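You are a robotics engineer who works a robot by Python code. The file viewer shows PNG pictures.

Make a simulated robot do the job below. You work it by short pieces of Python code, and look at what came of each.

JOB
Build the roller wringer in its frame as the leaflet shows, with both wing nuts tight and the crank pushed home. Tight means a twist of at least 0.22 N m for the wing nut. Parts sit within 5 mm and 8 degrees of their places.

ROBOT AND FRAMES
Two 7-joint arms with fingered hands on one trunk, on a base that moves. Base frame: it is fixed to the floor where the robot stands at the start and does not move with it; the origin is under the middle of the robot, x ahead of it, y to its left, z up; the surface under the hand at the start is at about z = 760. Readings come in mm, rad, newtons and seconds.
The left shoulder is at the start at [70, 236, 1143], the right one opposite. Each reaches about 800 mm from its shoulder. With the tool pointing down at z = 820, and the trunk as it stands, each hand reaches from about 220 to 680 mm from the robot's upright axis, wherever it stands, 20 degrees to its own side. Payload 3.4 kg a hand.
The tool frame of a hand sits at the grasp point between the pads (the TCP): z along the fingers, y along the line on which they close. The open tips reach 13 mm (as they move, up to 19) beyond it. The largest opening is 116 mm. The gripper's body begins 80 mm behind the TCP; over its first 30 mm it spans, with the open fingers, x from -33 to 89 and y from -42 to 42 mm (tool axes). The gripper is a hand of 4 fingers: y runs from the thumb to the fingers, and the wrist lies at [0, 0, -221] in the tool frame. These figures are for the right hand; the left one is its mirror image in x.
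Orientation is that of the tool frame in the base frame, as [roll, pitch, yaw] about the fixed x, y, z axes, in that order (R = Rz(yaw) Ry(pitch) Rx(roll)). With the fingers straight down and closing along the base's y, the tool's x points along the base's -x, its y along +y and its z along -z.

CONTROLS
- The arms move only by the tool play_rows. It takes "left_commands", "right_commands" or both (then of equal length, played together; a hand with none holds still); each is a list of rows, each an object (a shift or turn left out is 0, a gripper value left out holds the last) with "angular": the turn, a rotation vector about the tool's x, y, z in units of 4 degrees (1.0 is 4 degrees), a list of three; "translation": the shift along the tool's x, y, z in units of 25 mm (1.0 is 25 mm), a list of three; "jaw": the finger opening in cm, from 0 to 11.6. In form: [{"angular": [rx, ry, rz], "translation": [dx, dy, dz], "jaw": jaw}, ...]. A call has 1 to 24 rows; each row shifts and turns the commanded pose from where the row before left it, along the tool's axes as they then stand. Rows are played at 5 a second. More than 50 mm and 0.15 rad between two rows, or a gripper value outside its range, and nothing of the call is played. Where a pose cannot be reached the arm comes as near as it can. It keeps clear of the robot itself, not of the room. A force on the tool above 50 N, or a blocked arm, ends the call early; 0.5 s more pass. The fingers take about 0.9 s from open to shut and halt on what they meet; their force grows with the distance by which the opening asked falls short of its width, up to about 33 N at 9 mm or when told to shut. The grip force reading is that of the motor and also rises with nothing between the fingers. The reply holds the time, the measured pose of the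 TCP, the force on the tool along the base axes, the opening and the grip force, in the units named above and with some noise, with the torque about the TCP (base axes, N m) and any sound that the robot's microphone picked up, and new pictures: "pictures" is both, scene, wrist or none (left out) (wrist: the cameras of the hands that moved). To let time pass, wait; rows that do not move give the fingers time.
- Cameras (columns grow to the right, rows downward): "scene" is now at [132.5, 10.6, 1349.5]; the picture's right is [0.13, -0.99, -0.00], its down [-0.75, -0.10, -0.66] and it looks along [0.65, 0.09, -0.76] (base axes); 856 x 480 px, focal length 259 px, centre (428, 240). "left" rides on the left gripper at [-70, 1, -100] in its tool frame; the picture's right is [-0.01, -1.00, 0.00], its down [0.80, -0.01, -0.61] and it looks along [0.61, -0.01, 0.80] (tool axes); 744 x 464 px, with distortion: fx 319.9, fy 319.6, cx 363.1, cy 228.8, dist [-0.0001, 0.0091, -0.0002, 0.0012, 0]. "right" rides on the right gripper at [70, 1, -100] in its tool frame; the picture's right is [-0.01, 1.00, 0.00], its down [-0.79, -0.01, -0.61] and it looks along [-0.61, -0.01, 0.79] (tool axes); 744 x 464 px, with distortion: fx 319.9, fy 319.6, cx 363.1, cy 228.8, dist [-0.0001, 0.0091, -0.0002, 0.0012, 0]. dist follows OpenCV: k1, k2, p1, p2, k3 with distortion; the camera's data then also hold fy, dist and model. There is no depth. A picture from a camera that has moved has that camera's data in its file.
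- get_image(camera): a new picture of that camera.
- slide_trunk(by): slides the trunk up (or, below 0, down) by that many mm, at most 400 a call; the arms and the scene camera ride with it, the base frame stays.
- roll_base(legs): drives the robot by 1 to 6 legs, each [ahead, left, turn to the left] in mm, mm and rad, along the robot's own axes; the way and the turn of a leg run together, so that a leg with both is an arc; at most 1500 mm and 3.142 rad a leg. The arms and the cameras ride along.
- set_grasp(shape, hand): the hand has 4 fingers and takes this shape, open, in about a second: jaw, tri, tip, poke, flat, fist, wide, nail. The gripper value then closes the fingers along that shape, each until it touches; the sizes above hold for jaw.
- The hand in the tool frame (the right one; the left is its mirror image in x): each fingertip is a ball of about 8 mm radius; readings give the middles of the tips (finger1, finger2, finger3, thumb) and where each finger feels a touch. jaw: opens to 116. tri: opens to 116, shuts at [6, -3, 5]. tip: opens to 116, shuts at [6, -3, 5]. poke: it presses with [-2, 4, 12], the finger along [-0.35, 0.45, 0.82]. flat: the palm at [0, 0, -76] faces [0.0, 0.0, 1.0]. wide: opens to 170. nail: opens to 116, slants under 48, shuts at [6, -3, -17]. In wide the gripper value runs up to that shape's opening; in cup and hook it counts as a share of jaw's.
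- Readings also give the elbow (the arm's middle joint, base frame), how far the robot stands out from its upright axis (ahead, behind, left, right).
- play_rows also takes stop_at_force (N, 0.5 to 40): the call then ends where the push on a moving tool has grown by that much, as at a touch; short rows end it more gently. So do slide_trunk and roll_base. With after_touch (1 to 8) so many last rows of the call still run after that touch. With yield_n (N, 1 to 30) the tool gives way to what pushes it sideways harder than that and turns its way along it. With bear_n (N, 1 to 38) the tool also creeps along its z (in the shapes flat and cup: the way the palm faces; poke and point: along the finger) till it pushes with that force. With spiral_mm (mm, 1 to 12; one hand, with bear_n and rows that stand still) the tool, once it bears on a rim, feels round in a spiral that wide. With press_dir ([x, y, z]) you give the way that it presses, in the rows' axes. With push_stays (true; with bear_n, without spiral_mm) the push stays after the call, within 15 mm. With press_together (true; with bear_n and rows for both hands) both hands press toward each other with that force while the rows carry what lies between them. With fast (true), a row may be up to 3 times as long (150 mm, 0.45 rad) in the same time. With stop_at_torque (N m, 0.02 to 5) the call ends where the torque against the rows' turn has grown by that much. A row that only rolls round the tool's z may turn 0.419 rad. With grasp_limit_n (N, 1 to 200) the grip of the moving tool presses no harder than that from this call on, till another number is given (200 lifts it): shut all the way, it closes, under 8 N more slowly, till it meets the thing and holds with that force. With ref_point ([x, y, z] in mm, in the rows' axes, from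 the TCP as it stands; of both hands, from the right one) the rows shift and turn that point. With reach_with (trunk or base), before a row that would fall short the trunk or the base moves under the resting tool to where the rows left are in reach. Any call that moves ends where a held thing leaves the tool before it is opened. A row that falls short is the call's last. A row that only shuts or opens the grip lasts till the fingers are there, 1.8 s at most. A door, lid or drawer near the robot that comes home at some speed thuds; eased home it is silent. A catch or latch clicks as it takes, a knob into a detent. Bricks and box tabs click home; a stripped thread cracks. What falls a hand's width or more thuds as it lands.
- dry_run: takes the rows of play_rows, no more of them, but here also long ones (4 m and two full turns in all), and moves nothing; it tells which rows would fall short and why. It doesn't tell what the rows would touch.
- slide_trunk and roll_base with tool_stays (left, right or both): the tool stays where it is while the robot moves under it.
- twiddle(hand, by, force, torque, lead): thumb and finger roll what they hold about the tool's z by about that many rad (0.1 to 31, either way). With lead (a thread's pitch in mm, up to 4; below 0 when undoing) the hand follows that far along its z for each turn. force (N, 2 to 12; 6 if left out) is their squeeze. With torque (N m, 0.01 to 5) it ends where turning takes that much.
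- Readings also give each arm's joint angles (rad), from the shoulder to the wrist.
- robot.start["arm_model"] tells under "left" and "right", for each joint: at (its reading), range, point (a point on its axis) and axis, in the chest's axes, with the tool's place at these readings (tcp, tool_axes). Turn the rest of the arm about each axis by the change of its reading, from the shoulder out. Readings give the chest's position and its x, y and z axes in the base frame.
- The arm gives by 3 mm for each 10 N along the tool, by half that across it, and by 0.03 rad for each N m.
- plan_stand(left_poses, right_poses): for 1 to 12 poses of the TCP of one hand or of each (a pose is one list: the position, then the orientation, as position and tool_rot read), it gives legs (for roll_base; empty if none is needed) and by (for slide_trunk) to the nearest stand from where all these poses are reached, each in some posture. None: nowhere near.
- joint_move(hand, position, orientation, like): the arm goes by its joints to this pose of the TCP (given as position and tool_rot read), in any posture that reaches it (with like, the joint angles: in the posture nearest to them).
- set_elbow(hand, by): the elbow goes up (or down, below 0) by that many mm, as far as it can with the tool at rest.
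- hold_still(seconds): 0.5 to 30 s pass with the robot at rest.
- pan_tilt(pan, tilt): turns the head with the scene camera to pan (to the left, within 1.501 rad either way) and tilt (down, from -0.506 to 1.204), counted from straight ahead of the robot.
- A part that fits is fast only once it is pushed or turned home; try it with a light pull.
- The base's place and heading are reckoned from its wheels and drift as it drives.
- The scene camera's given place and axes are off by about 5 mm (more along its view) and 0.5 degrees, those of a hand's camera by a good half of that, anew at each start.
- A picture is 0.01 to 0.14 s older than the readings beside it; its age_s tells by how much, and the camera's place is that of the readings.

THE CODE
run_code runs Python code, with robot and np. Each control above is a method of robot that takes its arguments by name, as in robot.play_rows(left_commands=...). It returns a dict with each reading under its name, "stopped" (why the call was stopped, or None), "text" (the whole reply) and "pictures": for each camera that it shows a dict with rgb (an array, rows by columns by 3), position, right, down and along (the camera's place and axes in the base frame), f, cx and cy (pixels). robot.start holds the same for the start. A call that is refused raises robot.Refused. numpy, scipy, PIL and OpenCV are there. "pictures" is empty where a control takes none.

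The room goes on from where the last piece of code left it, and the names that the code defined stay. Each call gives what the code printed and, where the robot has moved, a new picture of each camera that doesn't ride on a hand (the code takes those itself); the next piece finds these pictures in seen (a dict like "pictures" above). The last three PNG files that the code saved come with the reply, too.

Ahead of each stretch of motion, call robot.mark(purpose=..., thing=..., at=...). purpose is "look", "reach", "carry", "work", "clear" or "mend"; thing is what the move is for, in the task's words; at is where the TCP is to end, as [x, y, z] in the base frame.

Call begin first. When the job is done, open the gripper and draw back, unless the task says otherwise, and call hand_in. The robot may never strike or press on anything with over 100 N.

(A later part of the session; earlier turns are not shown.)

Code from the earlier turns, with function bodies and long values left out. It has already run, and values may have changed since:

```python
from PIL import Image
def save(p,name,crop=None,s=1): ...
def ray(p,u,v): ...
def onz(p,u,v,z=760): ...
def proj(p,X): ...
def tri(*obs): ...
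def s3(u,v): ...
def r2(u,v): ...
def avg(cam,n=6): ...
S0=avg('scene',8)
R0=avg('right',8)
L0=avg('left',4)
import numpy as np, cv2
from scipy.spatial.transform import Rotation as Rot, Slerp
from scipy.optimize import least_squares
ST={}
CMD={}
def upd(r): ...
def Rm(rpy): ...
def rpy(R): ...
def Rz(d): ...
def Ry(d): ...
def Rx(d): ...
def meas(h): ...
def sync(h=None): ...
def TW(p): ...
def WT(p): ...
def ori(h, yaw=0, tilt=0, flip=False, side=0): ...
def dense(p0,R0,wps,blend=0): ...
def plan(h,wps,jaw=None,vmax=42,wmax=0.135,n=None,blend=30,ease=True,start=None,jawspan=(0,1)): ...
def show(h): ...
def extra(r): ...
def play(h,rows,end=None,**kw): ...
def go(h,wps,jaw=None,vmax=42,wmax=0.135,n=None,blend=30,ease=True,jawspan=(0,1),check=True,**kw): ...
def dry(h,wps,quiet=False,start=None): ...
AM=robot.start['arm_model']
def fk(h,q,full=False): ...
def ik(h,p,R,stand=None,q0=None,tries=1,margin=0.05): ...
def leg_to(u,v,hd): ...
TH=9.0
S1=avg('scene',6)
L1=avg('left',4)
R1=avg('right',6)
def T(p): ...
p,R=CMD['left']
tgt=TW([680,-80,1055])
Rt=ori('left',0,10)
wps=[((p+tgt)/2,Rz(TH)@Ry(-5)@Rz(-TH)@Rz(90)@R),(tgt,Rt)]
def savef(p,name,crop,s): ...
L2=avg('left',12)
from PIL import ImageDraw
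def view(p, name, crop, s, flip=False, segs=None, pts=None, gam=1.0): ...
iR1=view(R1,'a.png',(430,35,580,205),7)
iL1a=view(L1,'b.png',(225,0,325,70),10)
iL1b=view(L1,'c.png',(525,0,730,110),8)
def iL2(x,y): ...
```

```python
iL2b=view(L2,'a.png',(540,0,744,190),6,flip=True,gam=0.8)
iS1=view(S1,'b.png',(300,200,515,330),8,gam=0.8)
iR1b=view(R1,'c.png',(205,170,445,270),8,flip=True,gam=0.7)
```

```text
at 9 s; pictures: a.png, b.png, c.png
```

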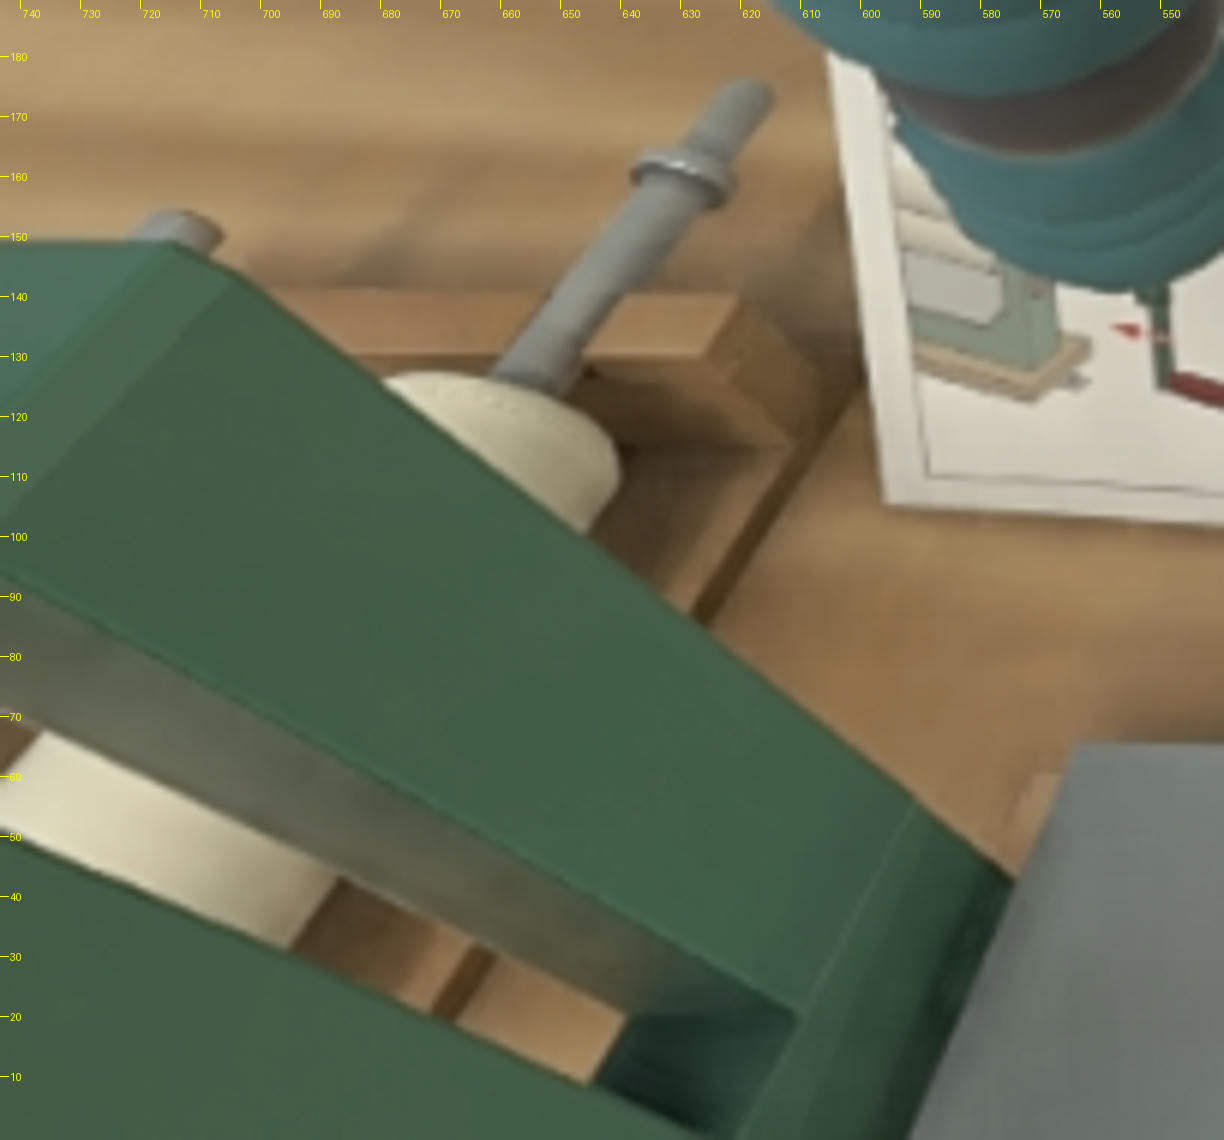

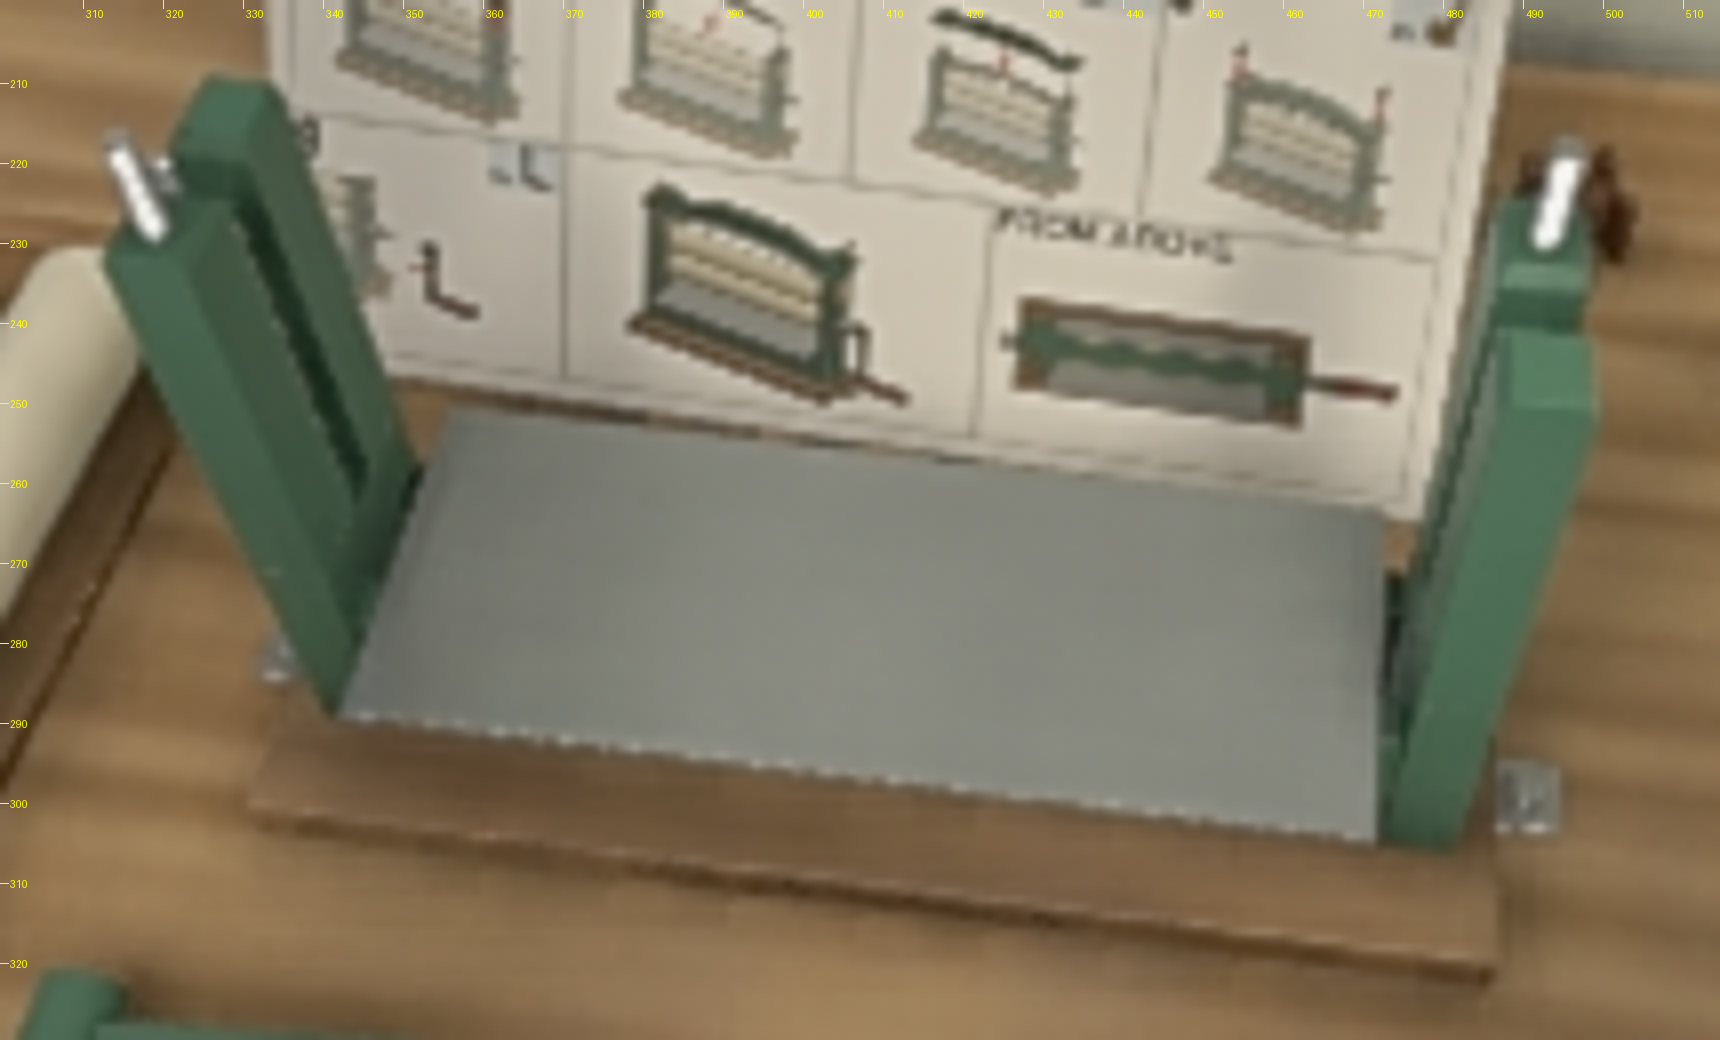

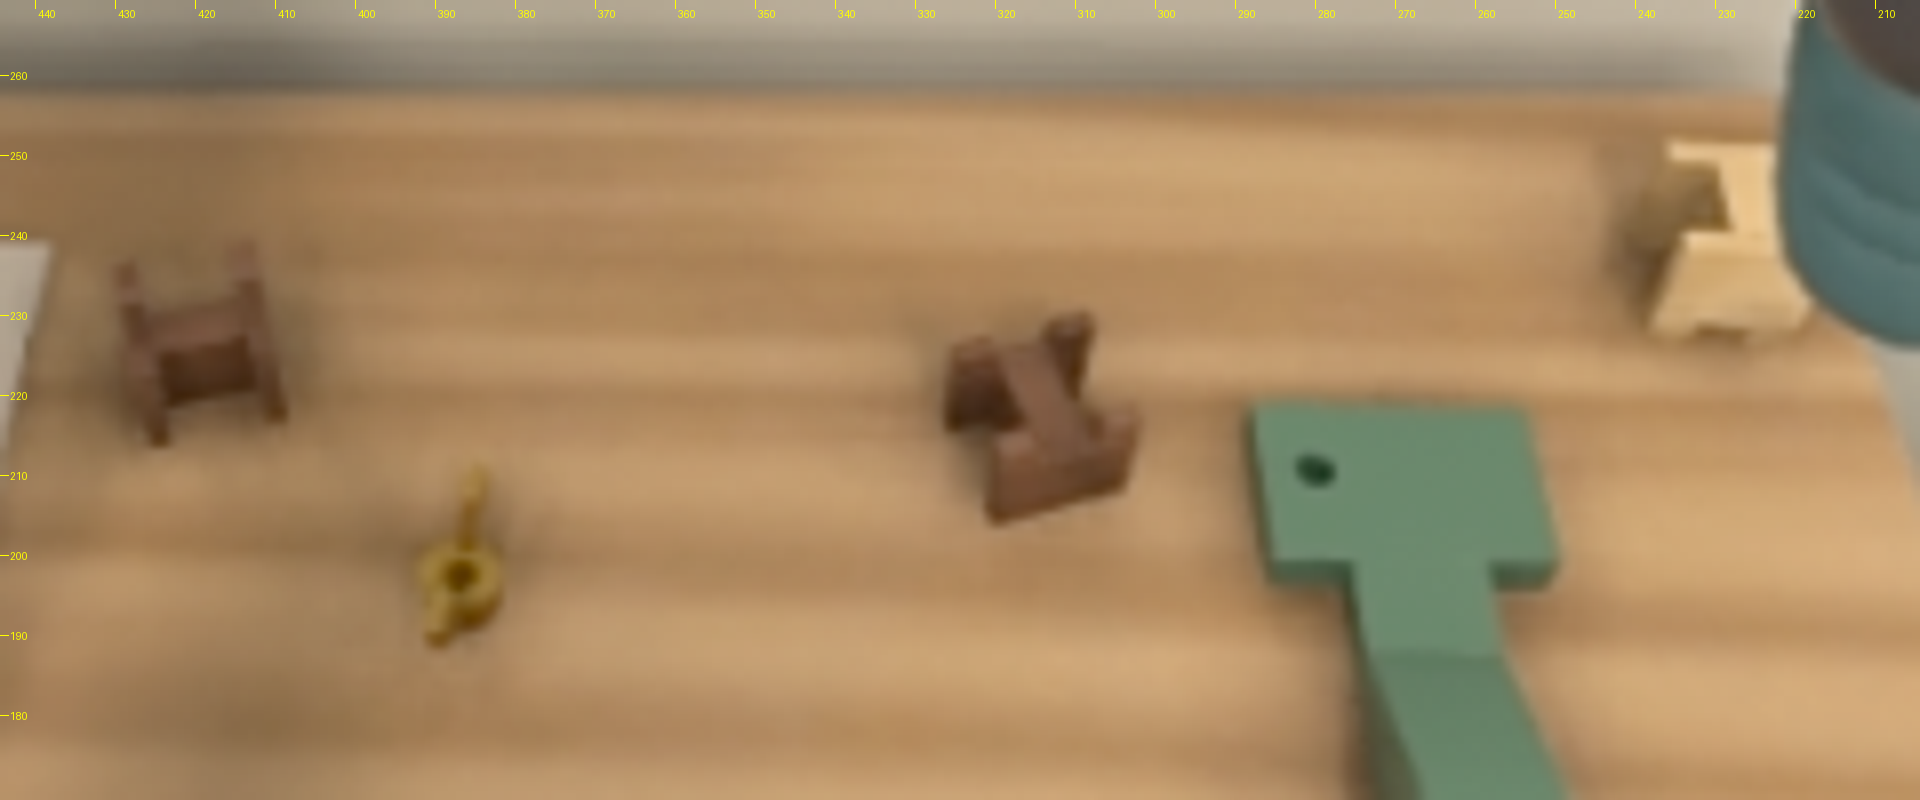

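```python
for p,c in((S1,'scene'),(L1,'left'),(L2,'left'),(R1,'right'),(S0,'scene'),(R0,'right'),(L0,'left')): p['cam']=c
CAL={'scene':np.zeros(6),'left':np.zeros(6),'right':np.zeros(6)}
def cor(p,cal=None):
    c=(cal or CAL)[p['cam']]
    B=np.stack([p['right'],p['down'],p['along']],1); U,_,V=np.linalg.svd(B);B=U@V
    q=dict(p); q['position']=np.array(p['position'])+B@c[:3]; B2=B@Rot.from_rotvec(np.radians(c[3:])).as_matrix()
    q['right'],q['down'],q['along']=B2.T
    return q
FP=dict(cu=650,cv=-45,yaw=0,Hs=165,t=24,s=7,D=40,zt=985,c=4,k=2,ch=6,zb=860,su=25,zs=1015,z0=778,bu=65,bv=192)
def FW(a,b,z,P=None):
    P=P or FP
    return TW(np.array([P['cu'],P['cv'],0])+Rz(P['yaw'])@np.array([a,b,z],float))
def WF(X,P=None):
    P=P or FP
    return Rz(-P['yaw'])@(WT(X)-np.array([P['cu'],P['cv'],0]))
def ev(e,P):
    d=dict(P); d.update(Ri=-P['Hs']+P['t']/2,Ro=-P['Hs']-P['t']/2,Li=P['Hs']-P['t']/2,Lo=P['Hs']+P['t']/2,zc=P['zt']-P['ch'])
    return FW(*eval(e,{},d),P)
OB=[]
def add(inv,lst):
    for x,y,e in lst: OB.append(inv(x,y)+(e,))
add(iL2,[(612,433,'D,Ri-k,zt'),(735,625,'s+c,Ri-k,zt'),(925,635,'s+c,Ro+k,zt'),(575,455,'D,Ri,zc'),(707,690,'s,Ri,zc'),(941,697,'s,Ro,zc'),(945,372,'su,-Hs,zs'),(237,1055,'s,Ri,zb'),(378,1065,'s,Ro,zb'),(803,850,'-s,Ri,zc'),(1058,862,'-s,Ro,zc'),(890,877,'-s-c,Ri-k,zt'),(1108,888,'-s-c,Ro+k,zt'),(172,875,'D,Ri,zb')])
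add(iR1,[(755,633,'-D,Ro+k,zt'),(890,628,'-D,Ri-k,zt'),(705,790,'-s-c,Ro+k,zt'),(667,797,'-s,Ro,zc'),(635,888,'s,Ro,zc'),(658,930,'s+c,Ro+k,zt'),(615,1052,'D,Ro+k,zt'),(397,530,'-s,Ro,zb'),(380,595,'s,Ro,zb'),(305,278,'-D,Ro,z0'),(247,585,'D,Ro,z0'),(778,1095,'su,-Hs,zs'),(266,93,'-bu,-bv,z0'),(246,86,'-bu,-bv,760')])
add(iL1a,[(133,137,'-s,Lo,zc'),(412,143,'-s,Li,zc'),(378,208,'-s-c,Li+k,zt'),(420,517,'-D,Li+k,zt'),(203,511,'-D,Lo-k,zt'),(462,505,'-D,Li,zc'),(178,407,'-su,Hs,zs'),(690,62,'-s,Li,zb'),(597,513,'-bu,bv,z0')])
add(iL1b,[(1073,187,'-s,Ri,zc'),(1303,185,'-s,Ro,zc'),(1105,237,'-s-c,Ri-k,zt'),(1295,235,'-s-c,Ro+k,zt'),(978,483,'-D,Ri-k,zt'),(1155,482,'-D,Ro+k,zt'),(925,470,'-D,Ri,zc'),(400,92,'-s,Ri,zb'),(548,102,'-s,Ro,zb'),(207,467,'-bu,-bv,z0')])
add(iL2b,[(172,241,'D,Li+k,zt'),(238,273,'D,Li,zc'),(800,1015,'s,Li,zb'),(625,1013,'s,Lo,zb'),(917,800,'D,Li,zb')])
add(iS1,[(118,140,'-su,Hs,zs'),(1570,148,'su,-Hs,zs'),(1510,405,'-D,Ri-k,zt'),(1592,408,'-D,Ro+k,zt'),(208,76,'D,Lo-k,zt'),(266,82,'D,Li+k,zt'),(1450,850,'-D,Ro,z0'),(246,805,'-bu,bv,z0'),(1497,965,'-bu,-bv,z0')])
def bundle(free=None,verbose=True):
    keys=free or list(FP); cams=list(CAL)
    def unpack(x):
        P=dict(FP);P.update(zip(keys,x[:len(keys)])); return P,{c:x[len(keys)+6*i:len(keys)+6*i+6] for i,c in enumerate(cams)}
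    def f(x):
        P,cal=unpack(x);r=[];cache={}
        for p,u,v,e in OB:
            if id(p) not in cache: cache[id(p)]=cor(p,cal)
            r+=list((proj(cache[id(p)],ev(e,P))[0]-[u,v])/0.6)
        for c in cams:
            k=1 if c=='scene' else .55
            r+=list(cal[c]/(k*np.array([3,3,5,.35,.35,.35])))
        return np.array(r)
    s=least_squares(f,np.r_[[FP[k] for k in keys],np.concatenate([CAL[c] for c in cams])],loss='soft_l1',f_scale=2)
    P,cal=unpack(s.x);FP.update(P);CAL.update(cal)
    if verbose:
        print({k:round(float(v),2) for k,v in FP.items()});print({c:np.round(CAL[c],2).tolist() for c in CAL})
        rr=s.fun[:2*len(OB)].reshape(-1,2)*.6; print('rms',np.sqrt((rr**2).mean()))
        for o,q in zip(OB,rr):
            if np.abs(q).max()>1.2: print(o[0]['cam'],o[3],q)
bundle()
```

```text
{'cu': 655.17, 'cv': -51.49, 'yaw': -0.54, 'Hs': 163.68, 't': 21.37, 's': 6.97, 'D': 31.62, 'zt': 993.1, 'c': 3.68, 'k': 1.94, 'ch': 4.83, 'zb': 862.4, 'su': 21.07, 'zs': 1020.65, 'z0': 779.59, 'bu': 64.57, 'bv': 187.87}
{'scene': [-0.5, -0.74, -1.15, -0.22, 0.21, 0.42], 'left': [-1.56, 1.9, 0.6, -0.17, -0.02, -0.3], 'right': [0.93, -0.64, 5.24, 0.01, -0.05, -0.02]}
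rms 0.3982690216228249
right su,-Hs,zs [ 0.  -1.3]
at 9 s; pictures: none, as the robot has not moved
```

```python
R1b=avg('right',10);R1b['cam']='right'
def sheet(items,name):
    ims=[];invs=[]
    for p,crop,s,kw in items:
        invs.append(view(p,'_t.png',crop,s,**kw)); ims.append(Image.open('_t.png').copy())
    import os; os.remove('_t.png')
    W=sum(i.width for i in ims);H=max(i.height for i in ims);o=Image.new('RGB',(W,H));x=0;offs=[]
    for i in ims: o.paste(i,(x,0));offs.append(x);x+=i.width
    o.save(name)
    def inv(x,y):
        k=max(i for i,f in enumerate(offs) if f<=x); return invs[k](x-offs[k],y)
    return inv
iA=sheet([(R1b,(290,0,345,55),12,{}),(R1b,(400,205,440,245),15,dict(flip=True,gam=.6)),(R1b,(295,198,335,238),15,dict(flip=True,gam=.6))],'a.png')
iB=sheet([(L2,(40,145,115,200),12,dict(flip=True,gam=.6)),(S1,(550,222,585,255),15,dict(gam=.6)),(S1,(610,215,645,248),13,{})],'b.png')
```

```text
at 9 s; pictures: a.png, b.png
```

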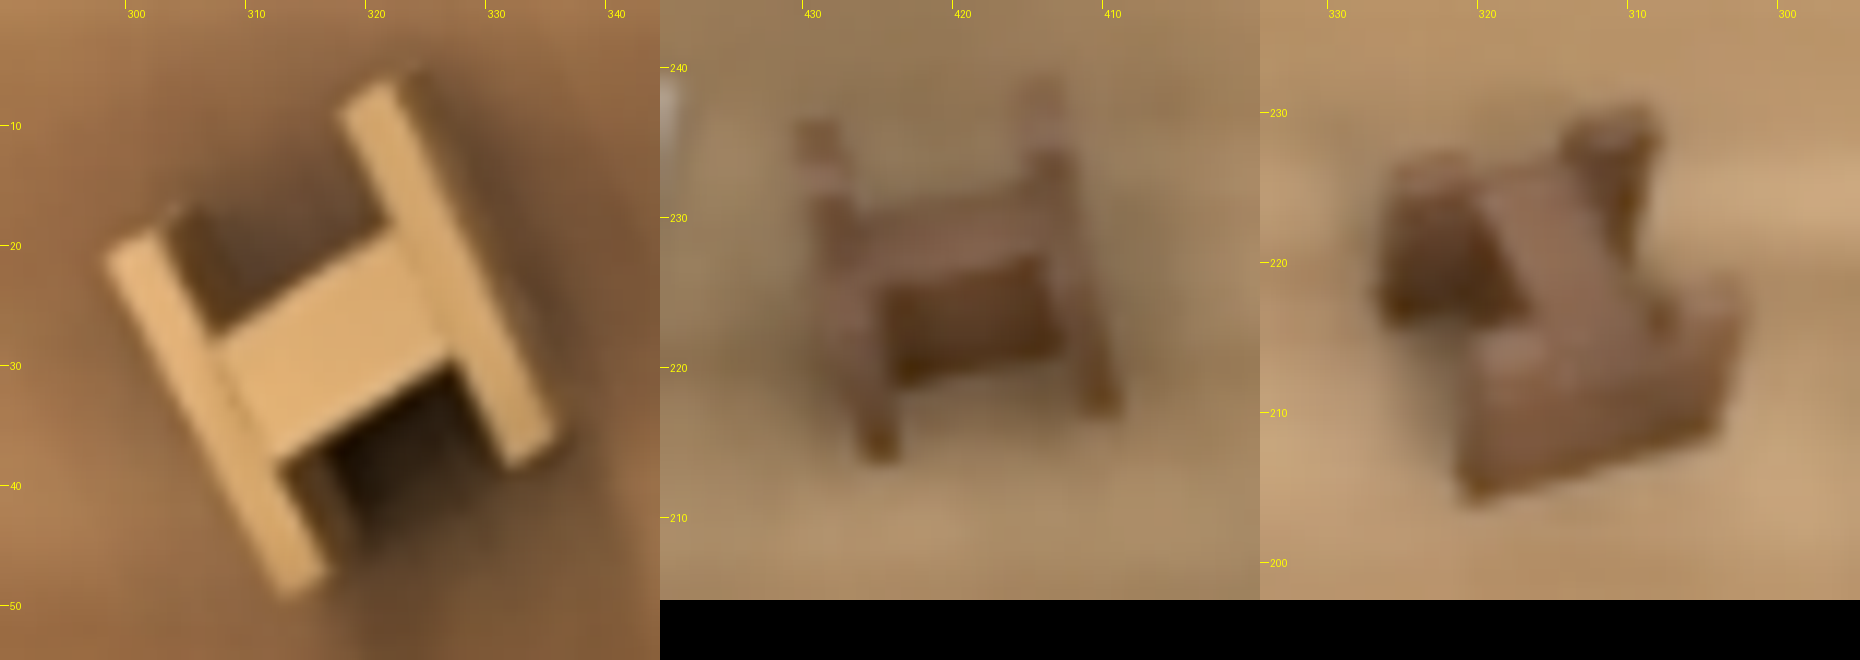

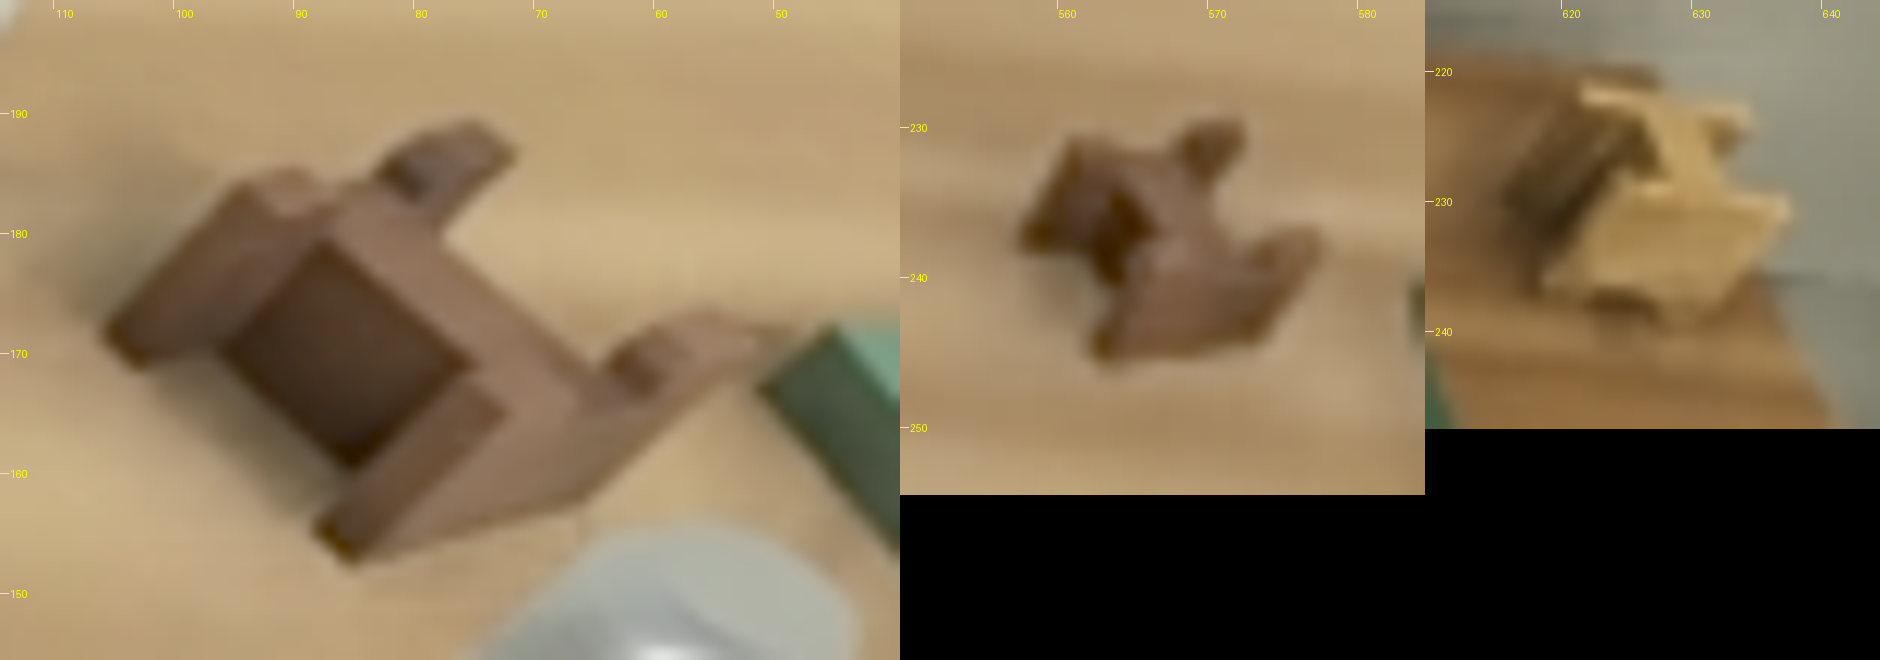

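```python
def fitobj(obs,P,free,fn,verbose=True,prior=None):
    def f(x):
        Q=dict(P);Q.update(zip(free,x));r=[]
        for p,u,v,e in obs: r+=list(proj(cor(p),fn(e,Q))[0]-[u,v])
        for k,(m,s) in (prior or {}).items(): r.append((Q[k]-m)/s*0.5)
        return np.array(r)
    s=least_squares(f,[P[k] for k in free],loss='soft_l1');P.update(zip(free,[float(x) for x in s.x]))
    if verbose: print({k:round(v,2) for k,v in P.items()},'rms',round(float(np.sqrt((s.fun**2).mean())),2),'max',round(float(np.abs(s.fun).max()),2))
    return P
def blk(e,Q):
    q,p,z=eval(e,{},dict(Q)); return TW(np.array([Q['u'],Q['v'],Q['z']])+Rz(Q['yaw'])@np.array([q,p,z]))
def ob(inv,lst): return [inv(x,y)+(e,) for x,y,e in lst]
o=ob(iA,[(103,260,'-W,-L,h'),(283,600,'W,-L,h'),(155,228,'-W,-l,h'),(330,572,'W,-l,h'),(338,112,'-W,l,h'),(510,470,'W,l,h'),(388,80,'-W,L,h'),(557,437,'W,L,h'),(213,338,'-w,-l,h'),(275,465,'w,-l,h'),(393,226,'-w,l,h'),(452,355,'w,l,h')])
o+=ob(iL1b,[(1272,608,'W,L,h'),(1248,800,'-W,L,h'),(1313,592,'W,l,h'),(1285,788,'-W,l,h'),(1523,510,'W,-L,h'),(1487,712,'-W,-L,h'),(1483,528,'W,-l,h'),(1447,728,'-W,-l,h'),(1117,565,'W,L,0'),(1097,750,'-W,L,0')])
LB1=fitobj(o,dict(u=560,v=-450,z=760,yaw=29,W=18,L=17,l=12,w=6,h=30),['u','v','z','yaw','W','L','l','w','h'],blk)
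# brown 2: p = towards far left
o=ob(iB,[(350,567,'-W,-L,0'),(313,528,'-W,-l,0'),(583,503,'W,-L,0'),(100,332,'-W,L,0'),(138,372,'-W,l,0'),(243,183,'-W,L,h'),(283,218,'-W,l,h'),(508,413,'-W,-L,h'),(465,375,'-W,-l,h'),(518,155,'W,l,h'),(475,118,'W,L,h'),(323,240,'-w,l,hw'),(218,352,'-w,l,0'),(352,470,'-w,-l,0')])
for k in range(len(o)): pass
o2=ob(iA,[(1470,507,'-W,-L,0'),(1722,437,'W,-L,0'),(1387,328,'-W,l,0'),(1652,102,'W,L,h'),(1393,160,'-W,L,h'),(1748,305,'W,-L,h')])
def blk2(e,Q):
    q,p,z=eval(e,{},dict(Q)); return TW(np.array([Q['u'],Q['v'],Q['z']])+Rz(Q['yaw'])@np.array([q,p,z]))
BB2=fitobj(o+o2,dict(u=880,v=-480,z=760,yaw=-70,W=18,L=17,l=12,w=6,h=26,hw=20),['u','v','z','yaw','W','L','l','w','h','hw'],blk)
o=ob(iA,[(860,465,'-W,L,0'),(900,462,'-W,l,0'),(1080,420,'-W,-l,0'),(1123,417,'-W,-L,0'),(793,120,'W,L,h'),(838,118,'W,l,h'),(1018,78,'W,-l,h'),(1063,72,'W,-L,h'),(897,392,'-w,l,0'),(1062,352,'-w,-l,0'),(880,287,'-w,l,hw'),(1043,255,'-w,-l,hw')])
BB1=fitobj(o,dict(BB2,u=900,v=-270,yaw=12),['u','v','yaw'],blk)
o=ob(iB,[(1582,92,'W,L,h'),(1750,110,'-W,L,h'),(1622,192,'W,-L,h'),(1790,212,'-W,-L,h')])
o+=ob(iR1b,[(1668,143,'W,L,h'),(1685,247,'W,-L,h'),(1650,332,'W,-L,0'),(1795,338,'-W,-L,0')])
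LB2=fitobj(o,dict(LB1,u=930,v=-660,yaw=-90+180),['u','v','yaw'],lambda e,Q:blk(e,dict(Q,L=-Q['L'])))
```

```text
{'u': 560.29, 'v': -446.09, 'z': 759.87, 'yaw': 25.95, 'W': 18.08, 'L': 17.38, 'l': 11.6, 'w': 6.51, 'h': 35.92} rms 0.78 max 1.41
{'u': 878.0, 'v': -484.22, 'z': 758.99, 'yaw': -73.94, 'W': 17.53, 'L': 17.28, 'l': 11.32, 'w': 6.79, 'h': 29.81, 'hw': 22.81} rms 0.65 max 2.94
{'u': 901.47, 'v': -275.78, 'z': 758.99, 'yaw': 12.83, 'W': 17.53, 'L': 17.28, 'l': 11.32, 'w': 6.79, 'h': 29.81, 'hw': 22.81} rms 0.32 max 0.61
{'u': 930.37, 'v': -664.72, 'z': 759.87, 'yaw': 87.8, 'W': 18.08, 'L': 17.38, 'l': 11.6, 'w': 6.51, 'h': 35.92} rms 0.99 max 2.04
at 9 s; pictures: none, as the robot has not moved
```

```python
def Tz(o,z): p,u,v=o; return WT(onz(cor(p),u,v,z))
def Ttri(*os):
    X,e=tri(*[(cor(p),u,v) for p,u,v in os]); return WT(X),e
print('tray FR',Ttri(iR1(587,170),iL1b(115,497),iS1(1377,843)))
print('tray FL',Ttri(iL1a(840,560),iS1(337,713)))
print('tray BL',Ttri(iL2b(1073,744),iS1(452,408),(R1,*r2(1405,281))))
print('leaflet back foot',Tz((R1,*r2(880,479)),760),'front foot',Tz((R1,*r2(920,310)),760),'top',Ttri((R1,*r2(960,672)),(S1,130+917/2.5,40+277/2.5)))
print('nut2',Tz(iR1b(461,573),770))
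robot.mark(purpose='reach',thing='first lower bearing block',at=[float(x) for x in TW([901,-276,778])])
r=upd(robot.set_grasp(shape='tip',hand='right'));print(r['right_fingertips'],r['right_opening']);extra(r)
sync('right')
Rg=ori('right',12.8,40)
g=TW([901,-276,778])
dry('right',[(TW([760,-340,950]),Rg),(g,Rg)])
dry('right',[(TW([600,-200,1100]),ori('right',0,40)),(TW([655,112,1060]),ori('right',0,40)),(TW([655,112,1000]),ori('right',0,40)),(TW([655,112,880]),ori('right',0,55))])
for z,t in((1020,40),(930,50),(880,55)): print(ik('right',TW([655,112,z]),ori('right',0,t),tries=4))
R2=avg('right',2);save(R2,'r.png',None,2)
```

```text
tray FR (array([ 593.2, -196.5,  836.9]), [0.7, 0.5, 0.5])
tray FL (array([596.5,  94.3, 836.6]), [0.5, 0.5])
tray BL (array([699.4,  91.8, 848.1]), [0.9, 1.0, 0.6])
leaflet back foot [ 949.2 -225.6  760. ] front foot [ 756.4 -216.5  760. ] top (array([ 904.5, -227. , 1024.2]), [1.7, 1.7])
nut2 [ 838.1 -342.9  770. ]
[[19.0, 65.6, 5.3], [-18.4, 66.2, 4.7], [-19.8, -66.1, 4.5], [18.8, -65.6, 4.8]] 116.0
15 right hand would fall short: row 11, 12, 13, 14, 15 (row 11: joint 1, 2 at its end (1 is at the shoulder); short by 17.0 mm and 0.0 rad; another posture of the arm reaches the last pose; with reach_with the robot looks for a place from which the rows are in reach)
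right fingertips at the last pose, as now bent (base frame): [[897.0, -74.0, 763.0], [924.0, -64.0, 788.0], [973.0, -186.0, 788.0], [946.0, -197.0, 763.0]]
19 right hand would fall short: row 6, 7, 8, 9, 10, 11, 12, 13, 14, 15, 16, 17, 18, 19 (row 6: joint 2, 7 at its end (1 is at the shoulder); short by 38.0 mm and 0.105 rad; no clear posture reaches the last pose from here; it does with the base 0.0 mm ahead and 100.0 to the left; it does with the tool turned by [0.157, 0.401, 0.297] rad about the base axes; with reach_with the robot looks for a place from which the rows are in reach)
right fingertips at the last pose, as now bent (base frame): [[612.0, 277.0, 862.0], [633.0, 281.0, 893.0], [654.0, 150.0, 893.0], [632.0, 147.0, 862.0]]
(60.402254109627286, array([ 1.9, -0.4, -1.7,  1.3, -2. ,  1.4, -3. ]))
(59.25185818925847, array([ 1.4, -0.4, -1.7,  1.4, -2.6,  1.5, -3. ]))
(57.15341956674096, array([ 1. , -0.4, -1.6,  1.3,  0. , -1.5,  0. ]))
at 9 s; pictures: scene, r.png
```

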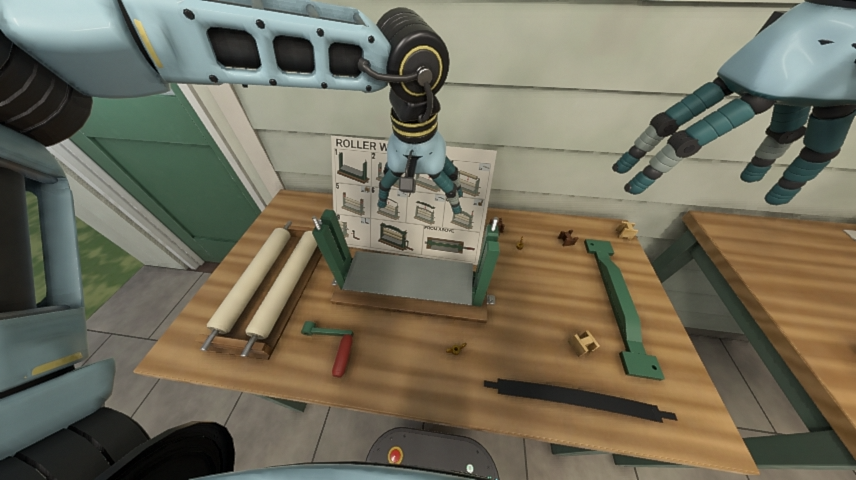

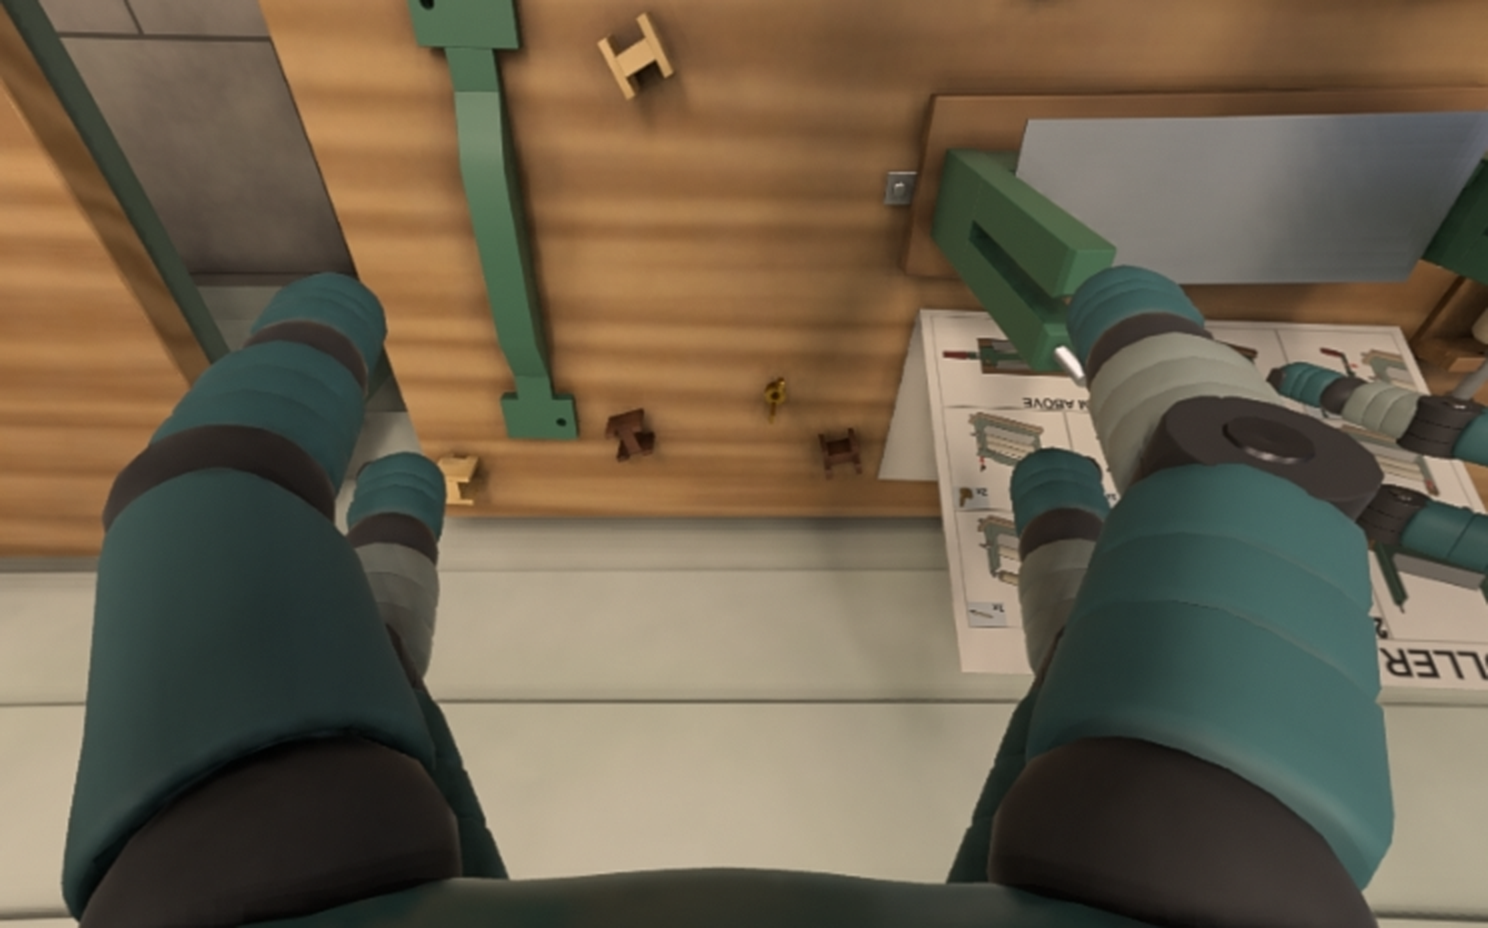

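```python
np.set_printoptions(precision=2,suppress=True,linewidth=170)
def chain(h,poses,q0,stand=None,verbose=True):
    q=np.array(q0,float);worst=0;mm=9
    rg=np.array(AM[h]['range'])
    for name,p,R in poses:
        e,q=ik(h,TW(p),R,stand,q0=q,margin=0.03)
        m=np.minimum(q-rg[:,0],rg[:,1]-q);worst=max(worst,e);mm=min(mm,m.min())
        if verbose:
            _,_,pts=fk(h,q,True)
            if stand is None: c=np.array(ST['chest position']);C=np.array(ST['chest axes']).T
            else: c=TW([stand[0],stand[1],stand[3]]);C=Rz(TH+stand[2])
            print('%-10s err %.1f'%(name,e),q,'elbow',np.round(WT(c+C@pts[3])))
    return worst,mm,q
o_=lambda y,t:ori('right',y,t)
qq=[1.5,0.6,-1.3,1.3,2.0,-1.2,-0.5]
_,_,q=chain('right',[('pre',[700,-400,1100],o_(10,35)),('b1a',[830,-300,880],o_(13,35)),('b1',[901,-276,778],o_(13,35)),('mid',[700,-300,1060],o_(0,35)),('RS',[655,-215,1020],o_(0,35)),('RSlow',[655,-215,880],o_(0,55))],qq)
for st in[(225,-250,40,1143),(225,-280,45,1143),(230,-300,50,1100)]:
    print(st)
    chain('right',[('b2a',[840,-440,900],o_(-50,30)),('b2',[878,-484,778],o_(-74,25)),('mid',[700,-300,1080],o_(-30,30)),('LS',[655,112,1020],o_(0,30)),('LSlow',[655,112,880],o_(0,55)),('mid',[700,-300,1080],o_(-30,30)),('l2',[930,-665,782],o_(-92,20))],q,st)
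```

```text
pre        err 0.0 [ 1.71  1.21 -1.26  2.08  1.44 -1.46 -0.87] elbow [ 384. -631. 1169.]
b1a        err 0.0 [ 1.34  0.7  -1.51  1.55  0.99 -1.01 -0.8 ] elbow [ 487. -538. 1093.]
b1         err 0.0 [ 1.2   0.29 -1.52  0.83  1.05 -0.73 -1.07] elbow [ 517. -436. 1048.]
mid        err 0.0 [ 1.62  0.86 -1.3   2.11  1.18 -1.62 -0.37] elbow [ 464. -573. 1161.]
RS         err 0.0 [ 1.59  0.6  -1.39  2.18  1.08 -1.71 -0.07] elbow [ 506. -515. 1152.]
RSlow      err 0.0 [ 1.33  0.58 -1.87  2.25  0.2  -1.6   0.26] elbow [ 500. -511. 1077.]
(225, -250, 40, 1143)
b2a        err 0.0 [ 1.54  1.71 -1.71  2.07  1.01 -1.62  0.39] elbow [ 598. -603. 1140.]
b2         err 0.0 [ 1.34  1.47 -1.84  1.54  1.17 -1.31  0.64] elbow [ 641. -560. 1123.]
mid        err 0.0 [ 2.74  1.26 -2.25  2.41  1.68 -1.98  0.6 ] elbow [ 635. -545. 1232.]
LS         err 0.0 [ 2.   -0.09 -1.95  1.14  1.63 -1.54  0.27] elbow [ 587. -188. 1246.]
LSlow      err 0.0 [ 1.72 -0.35 -2.28  1.12  1.23 -1.51  0.68] elbow [ 547. -140. 1162.]
mid        err 0.0 [ 2.74  1.26 -2.25  2.41  1.68 -1.98  0.6 ] elbow [ 635. -545. 1232.]
l2         err 0.0 [ 1.55  1.3  -2.46  0.66  1.96 -1.06  0.08] elbow [ 664. -528. 1120.]
(225, -280, 45, 1143)
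b2a        err 0.0 [ 1.54  1.78 -1.72  2.11  1.01 -1.64  0.44] elbow [ 613. -613. 1140.]
b2         err 0.0 [ 1.37  1.55 -1.88  1.6   1.17 -1.32  0.7 ] elbow [ 654. -571. 1128.]
mid        err 0.0 [ 2.87  1.25 -2.39  2.42  1.72 -1.98  0.67] elbow [ 653. -544. 1239.]
LS         err 0.0 [ 2.04 -0.1  -2.08  1.07  1.74 -1.49  0.26] elbow [ 578. -188. 1253.]
LSlow      err 0.0 [ 1.74 -0.36 -2.39  1.03  1.37 -1.45  0.67] elbow [ 533. -142. 1165.]
mid        err 0.0 [ 2.87  1.25 -2.39  2.42  1.72 -1.98  0.67] elbow [ 653. -544. 1239.]
l2         err 0.0 [ 1.77  1.48 -2.54  0.84  1.75 -1.08  0.21] elbow [ 663. -559. 1129.]
(230, -300, 50, 1100)
b2a        err 0.0 [ 1.63  1.91 -1.65  2.18  1.06 -1.79  0.4 ] elbow [ 618. -620. 1094.]
b2         err 0.0 [ 1.52  1.75 -1.9   1.74  1.15 -1.46  0.69] elbow [ 650. -592. 1092.]
mid        err 27.9 [ 2.94  1.11 -2.4   2.32  1.86 -1.98  0.72] elbow [ 666. -514. 1233.]
LS         err 0.0 [ 2.12 -0.06 -2.11  1.02  1.82 -1.55  0.21] elbow [ 577. -191. 1229.]
LSlow      err 0.0 [ 1.88 -0.3  -2.4   1.11  1.48 -1.47  0.65] elbow [ 539. -145. 1158.]
mid        err 27.9 [ 2.94  1.11 -2.4   2.32  1.86 -1.98  0.72] elbow [ 666. -514. 1233.]
l2         err 0.0 [ 2.26  1.9  -2.31  1.07  1.08 -1.48  0.21] elbow [ 633. -601. 1043.]
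at 9 s; pictures: none, as the robot has not moved
```

```python
def mark(purpose,thing,pT): robot.mark(purpose=purpose,thing=thing,at=[float(x) for x in TW(pT)])
def shot(cam,n=6):
    p=avg(cam,n);p['cam']=cam
    if cam!='scene': p['tcp']=meas(cam)
    return p
mark('reach','lower roller',[560,290,1060])
r=go('left',[(TW([620,60,1075]),ori('left',0,5)),(TW([560,290,1060]),ori('left',0,5))],blend=80)
L3=shot('left')
pre=TW([700,-400,1080]);Rpre=o_(10,35)
e,qpre=ik('right',pre,Rpre,q0=[1.71,1.21,-1.26,2.08,1.44,-1.46,-0.87]);print(e,qpre)
qs=np.array(ST['right_joint angles']);c=np.array(ST['chest position']);C=np.array(ST['chest axes']).T
for t in np.linspace(0,1,9):
    p,R,pts=fk('right',qs+(qpre-qs)*t,True);print(round(t,2),WT(c+C@p),WT(c+C@pts[3]))
view(L3,'l.png',(0,0,744,464),2.5,flip=True)
```

```text
> left joints allow a turn about the tool's z of: [4.887, -1.047]
left T [ 558.32  290.54 1059.5 ] z [0.085, 0.0, -0.996] y [-0.002, -1.0, -0.001] F [ 0.17 -0.23  0.4 ] M [0.01, -0.03, -0.01] open 115.9 gf 0.2 q [2.559, 1.642, -2.073, 1.969, -1.466, 1.958, 1.93] t 13.0
0.00013950099203877256 [ 1.67  1.24 -1.29  2.11  1.4  -1.41 -0.86]
0.0 [ 579.4  -385.54 1192.45] [ 310.38 -524.59 1374.55]
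0.12 [ 616.1  -370.49 1235.99] [ 264.84 -565.4  1349.66]
0.25 [ 653.03 -390.77 1313.8 ] [ 233.39 -600.25 1310.19]
0.38 [ 681.65 -456.65 1378.91] [ 220.59 -627.66 1262.96]
0.5 [ 710.5  -536.1  1387.18] [ 227.84 -646.55 1216.09]
0.62 [ 746.85 -576.42 1331.82] [ 253.11 -656.33 1177.62]
0.75 [ 774.67 -547.51 1241.32] [ 291.34 -656.92 1153.99]
0.88 [ 763.17 -469.79 1150.06] [ 335.43 -648.76 1149.04]
1.0 [ 700.03 -400.02 1080.01] [ 377.53 -632.66 1163.43]
at 13 s; pictures: scene, l.png
```

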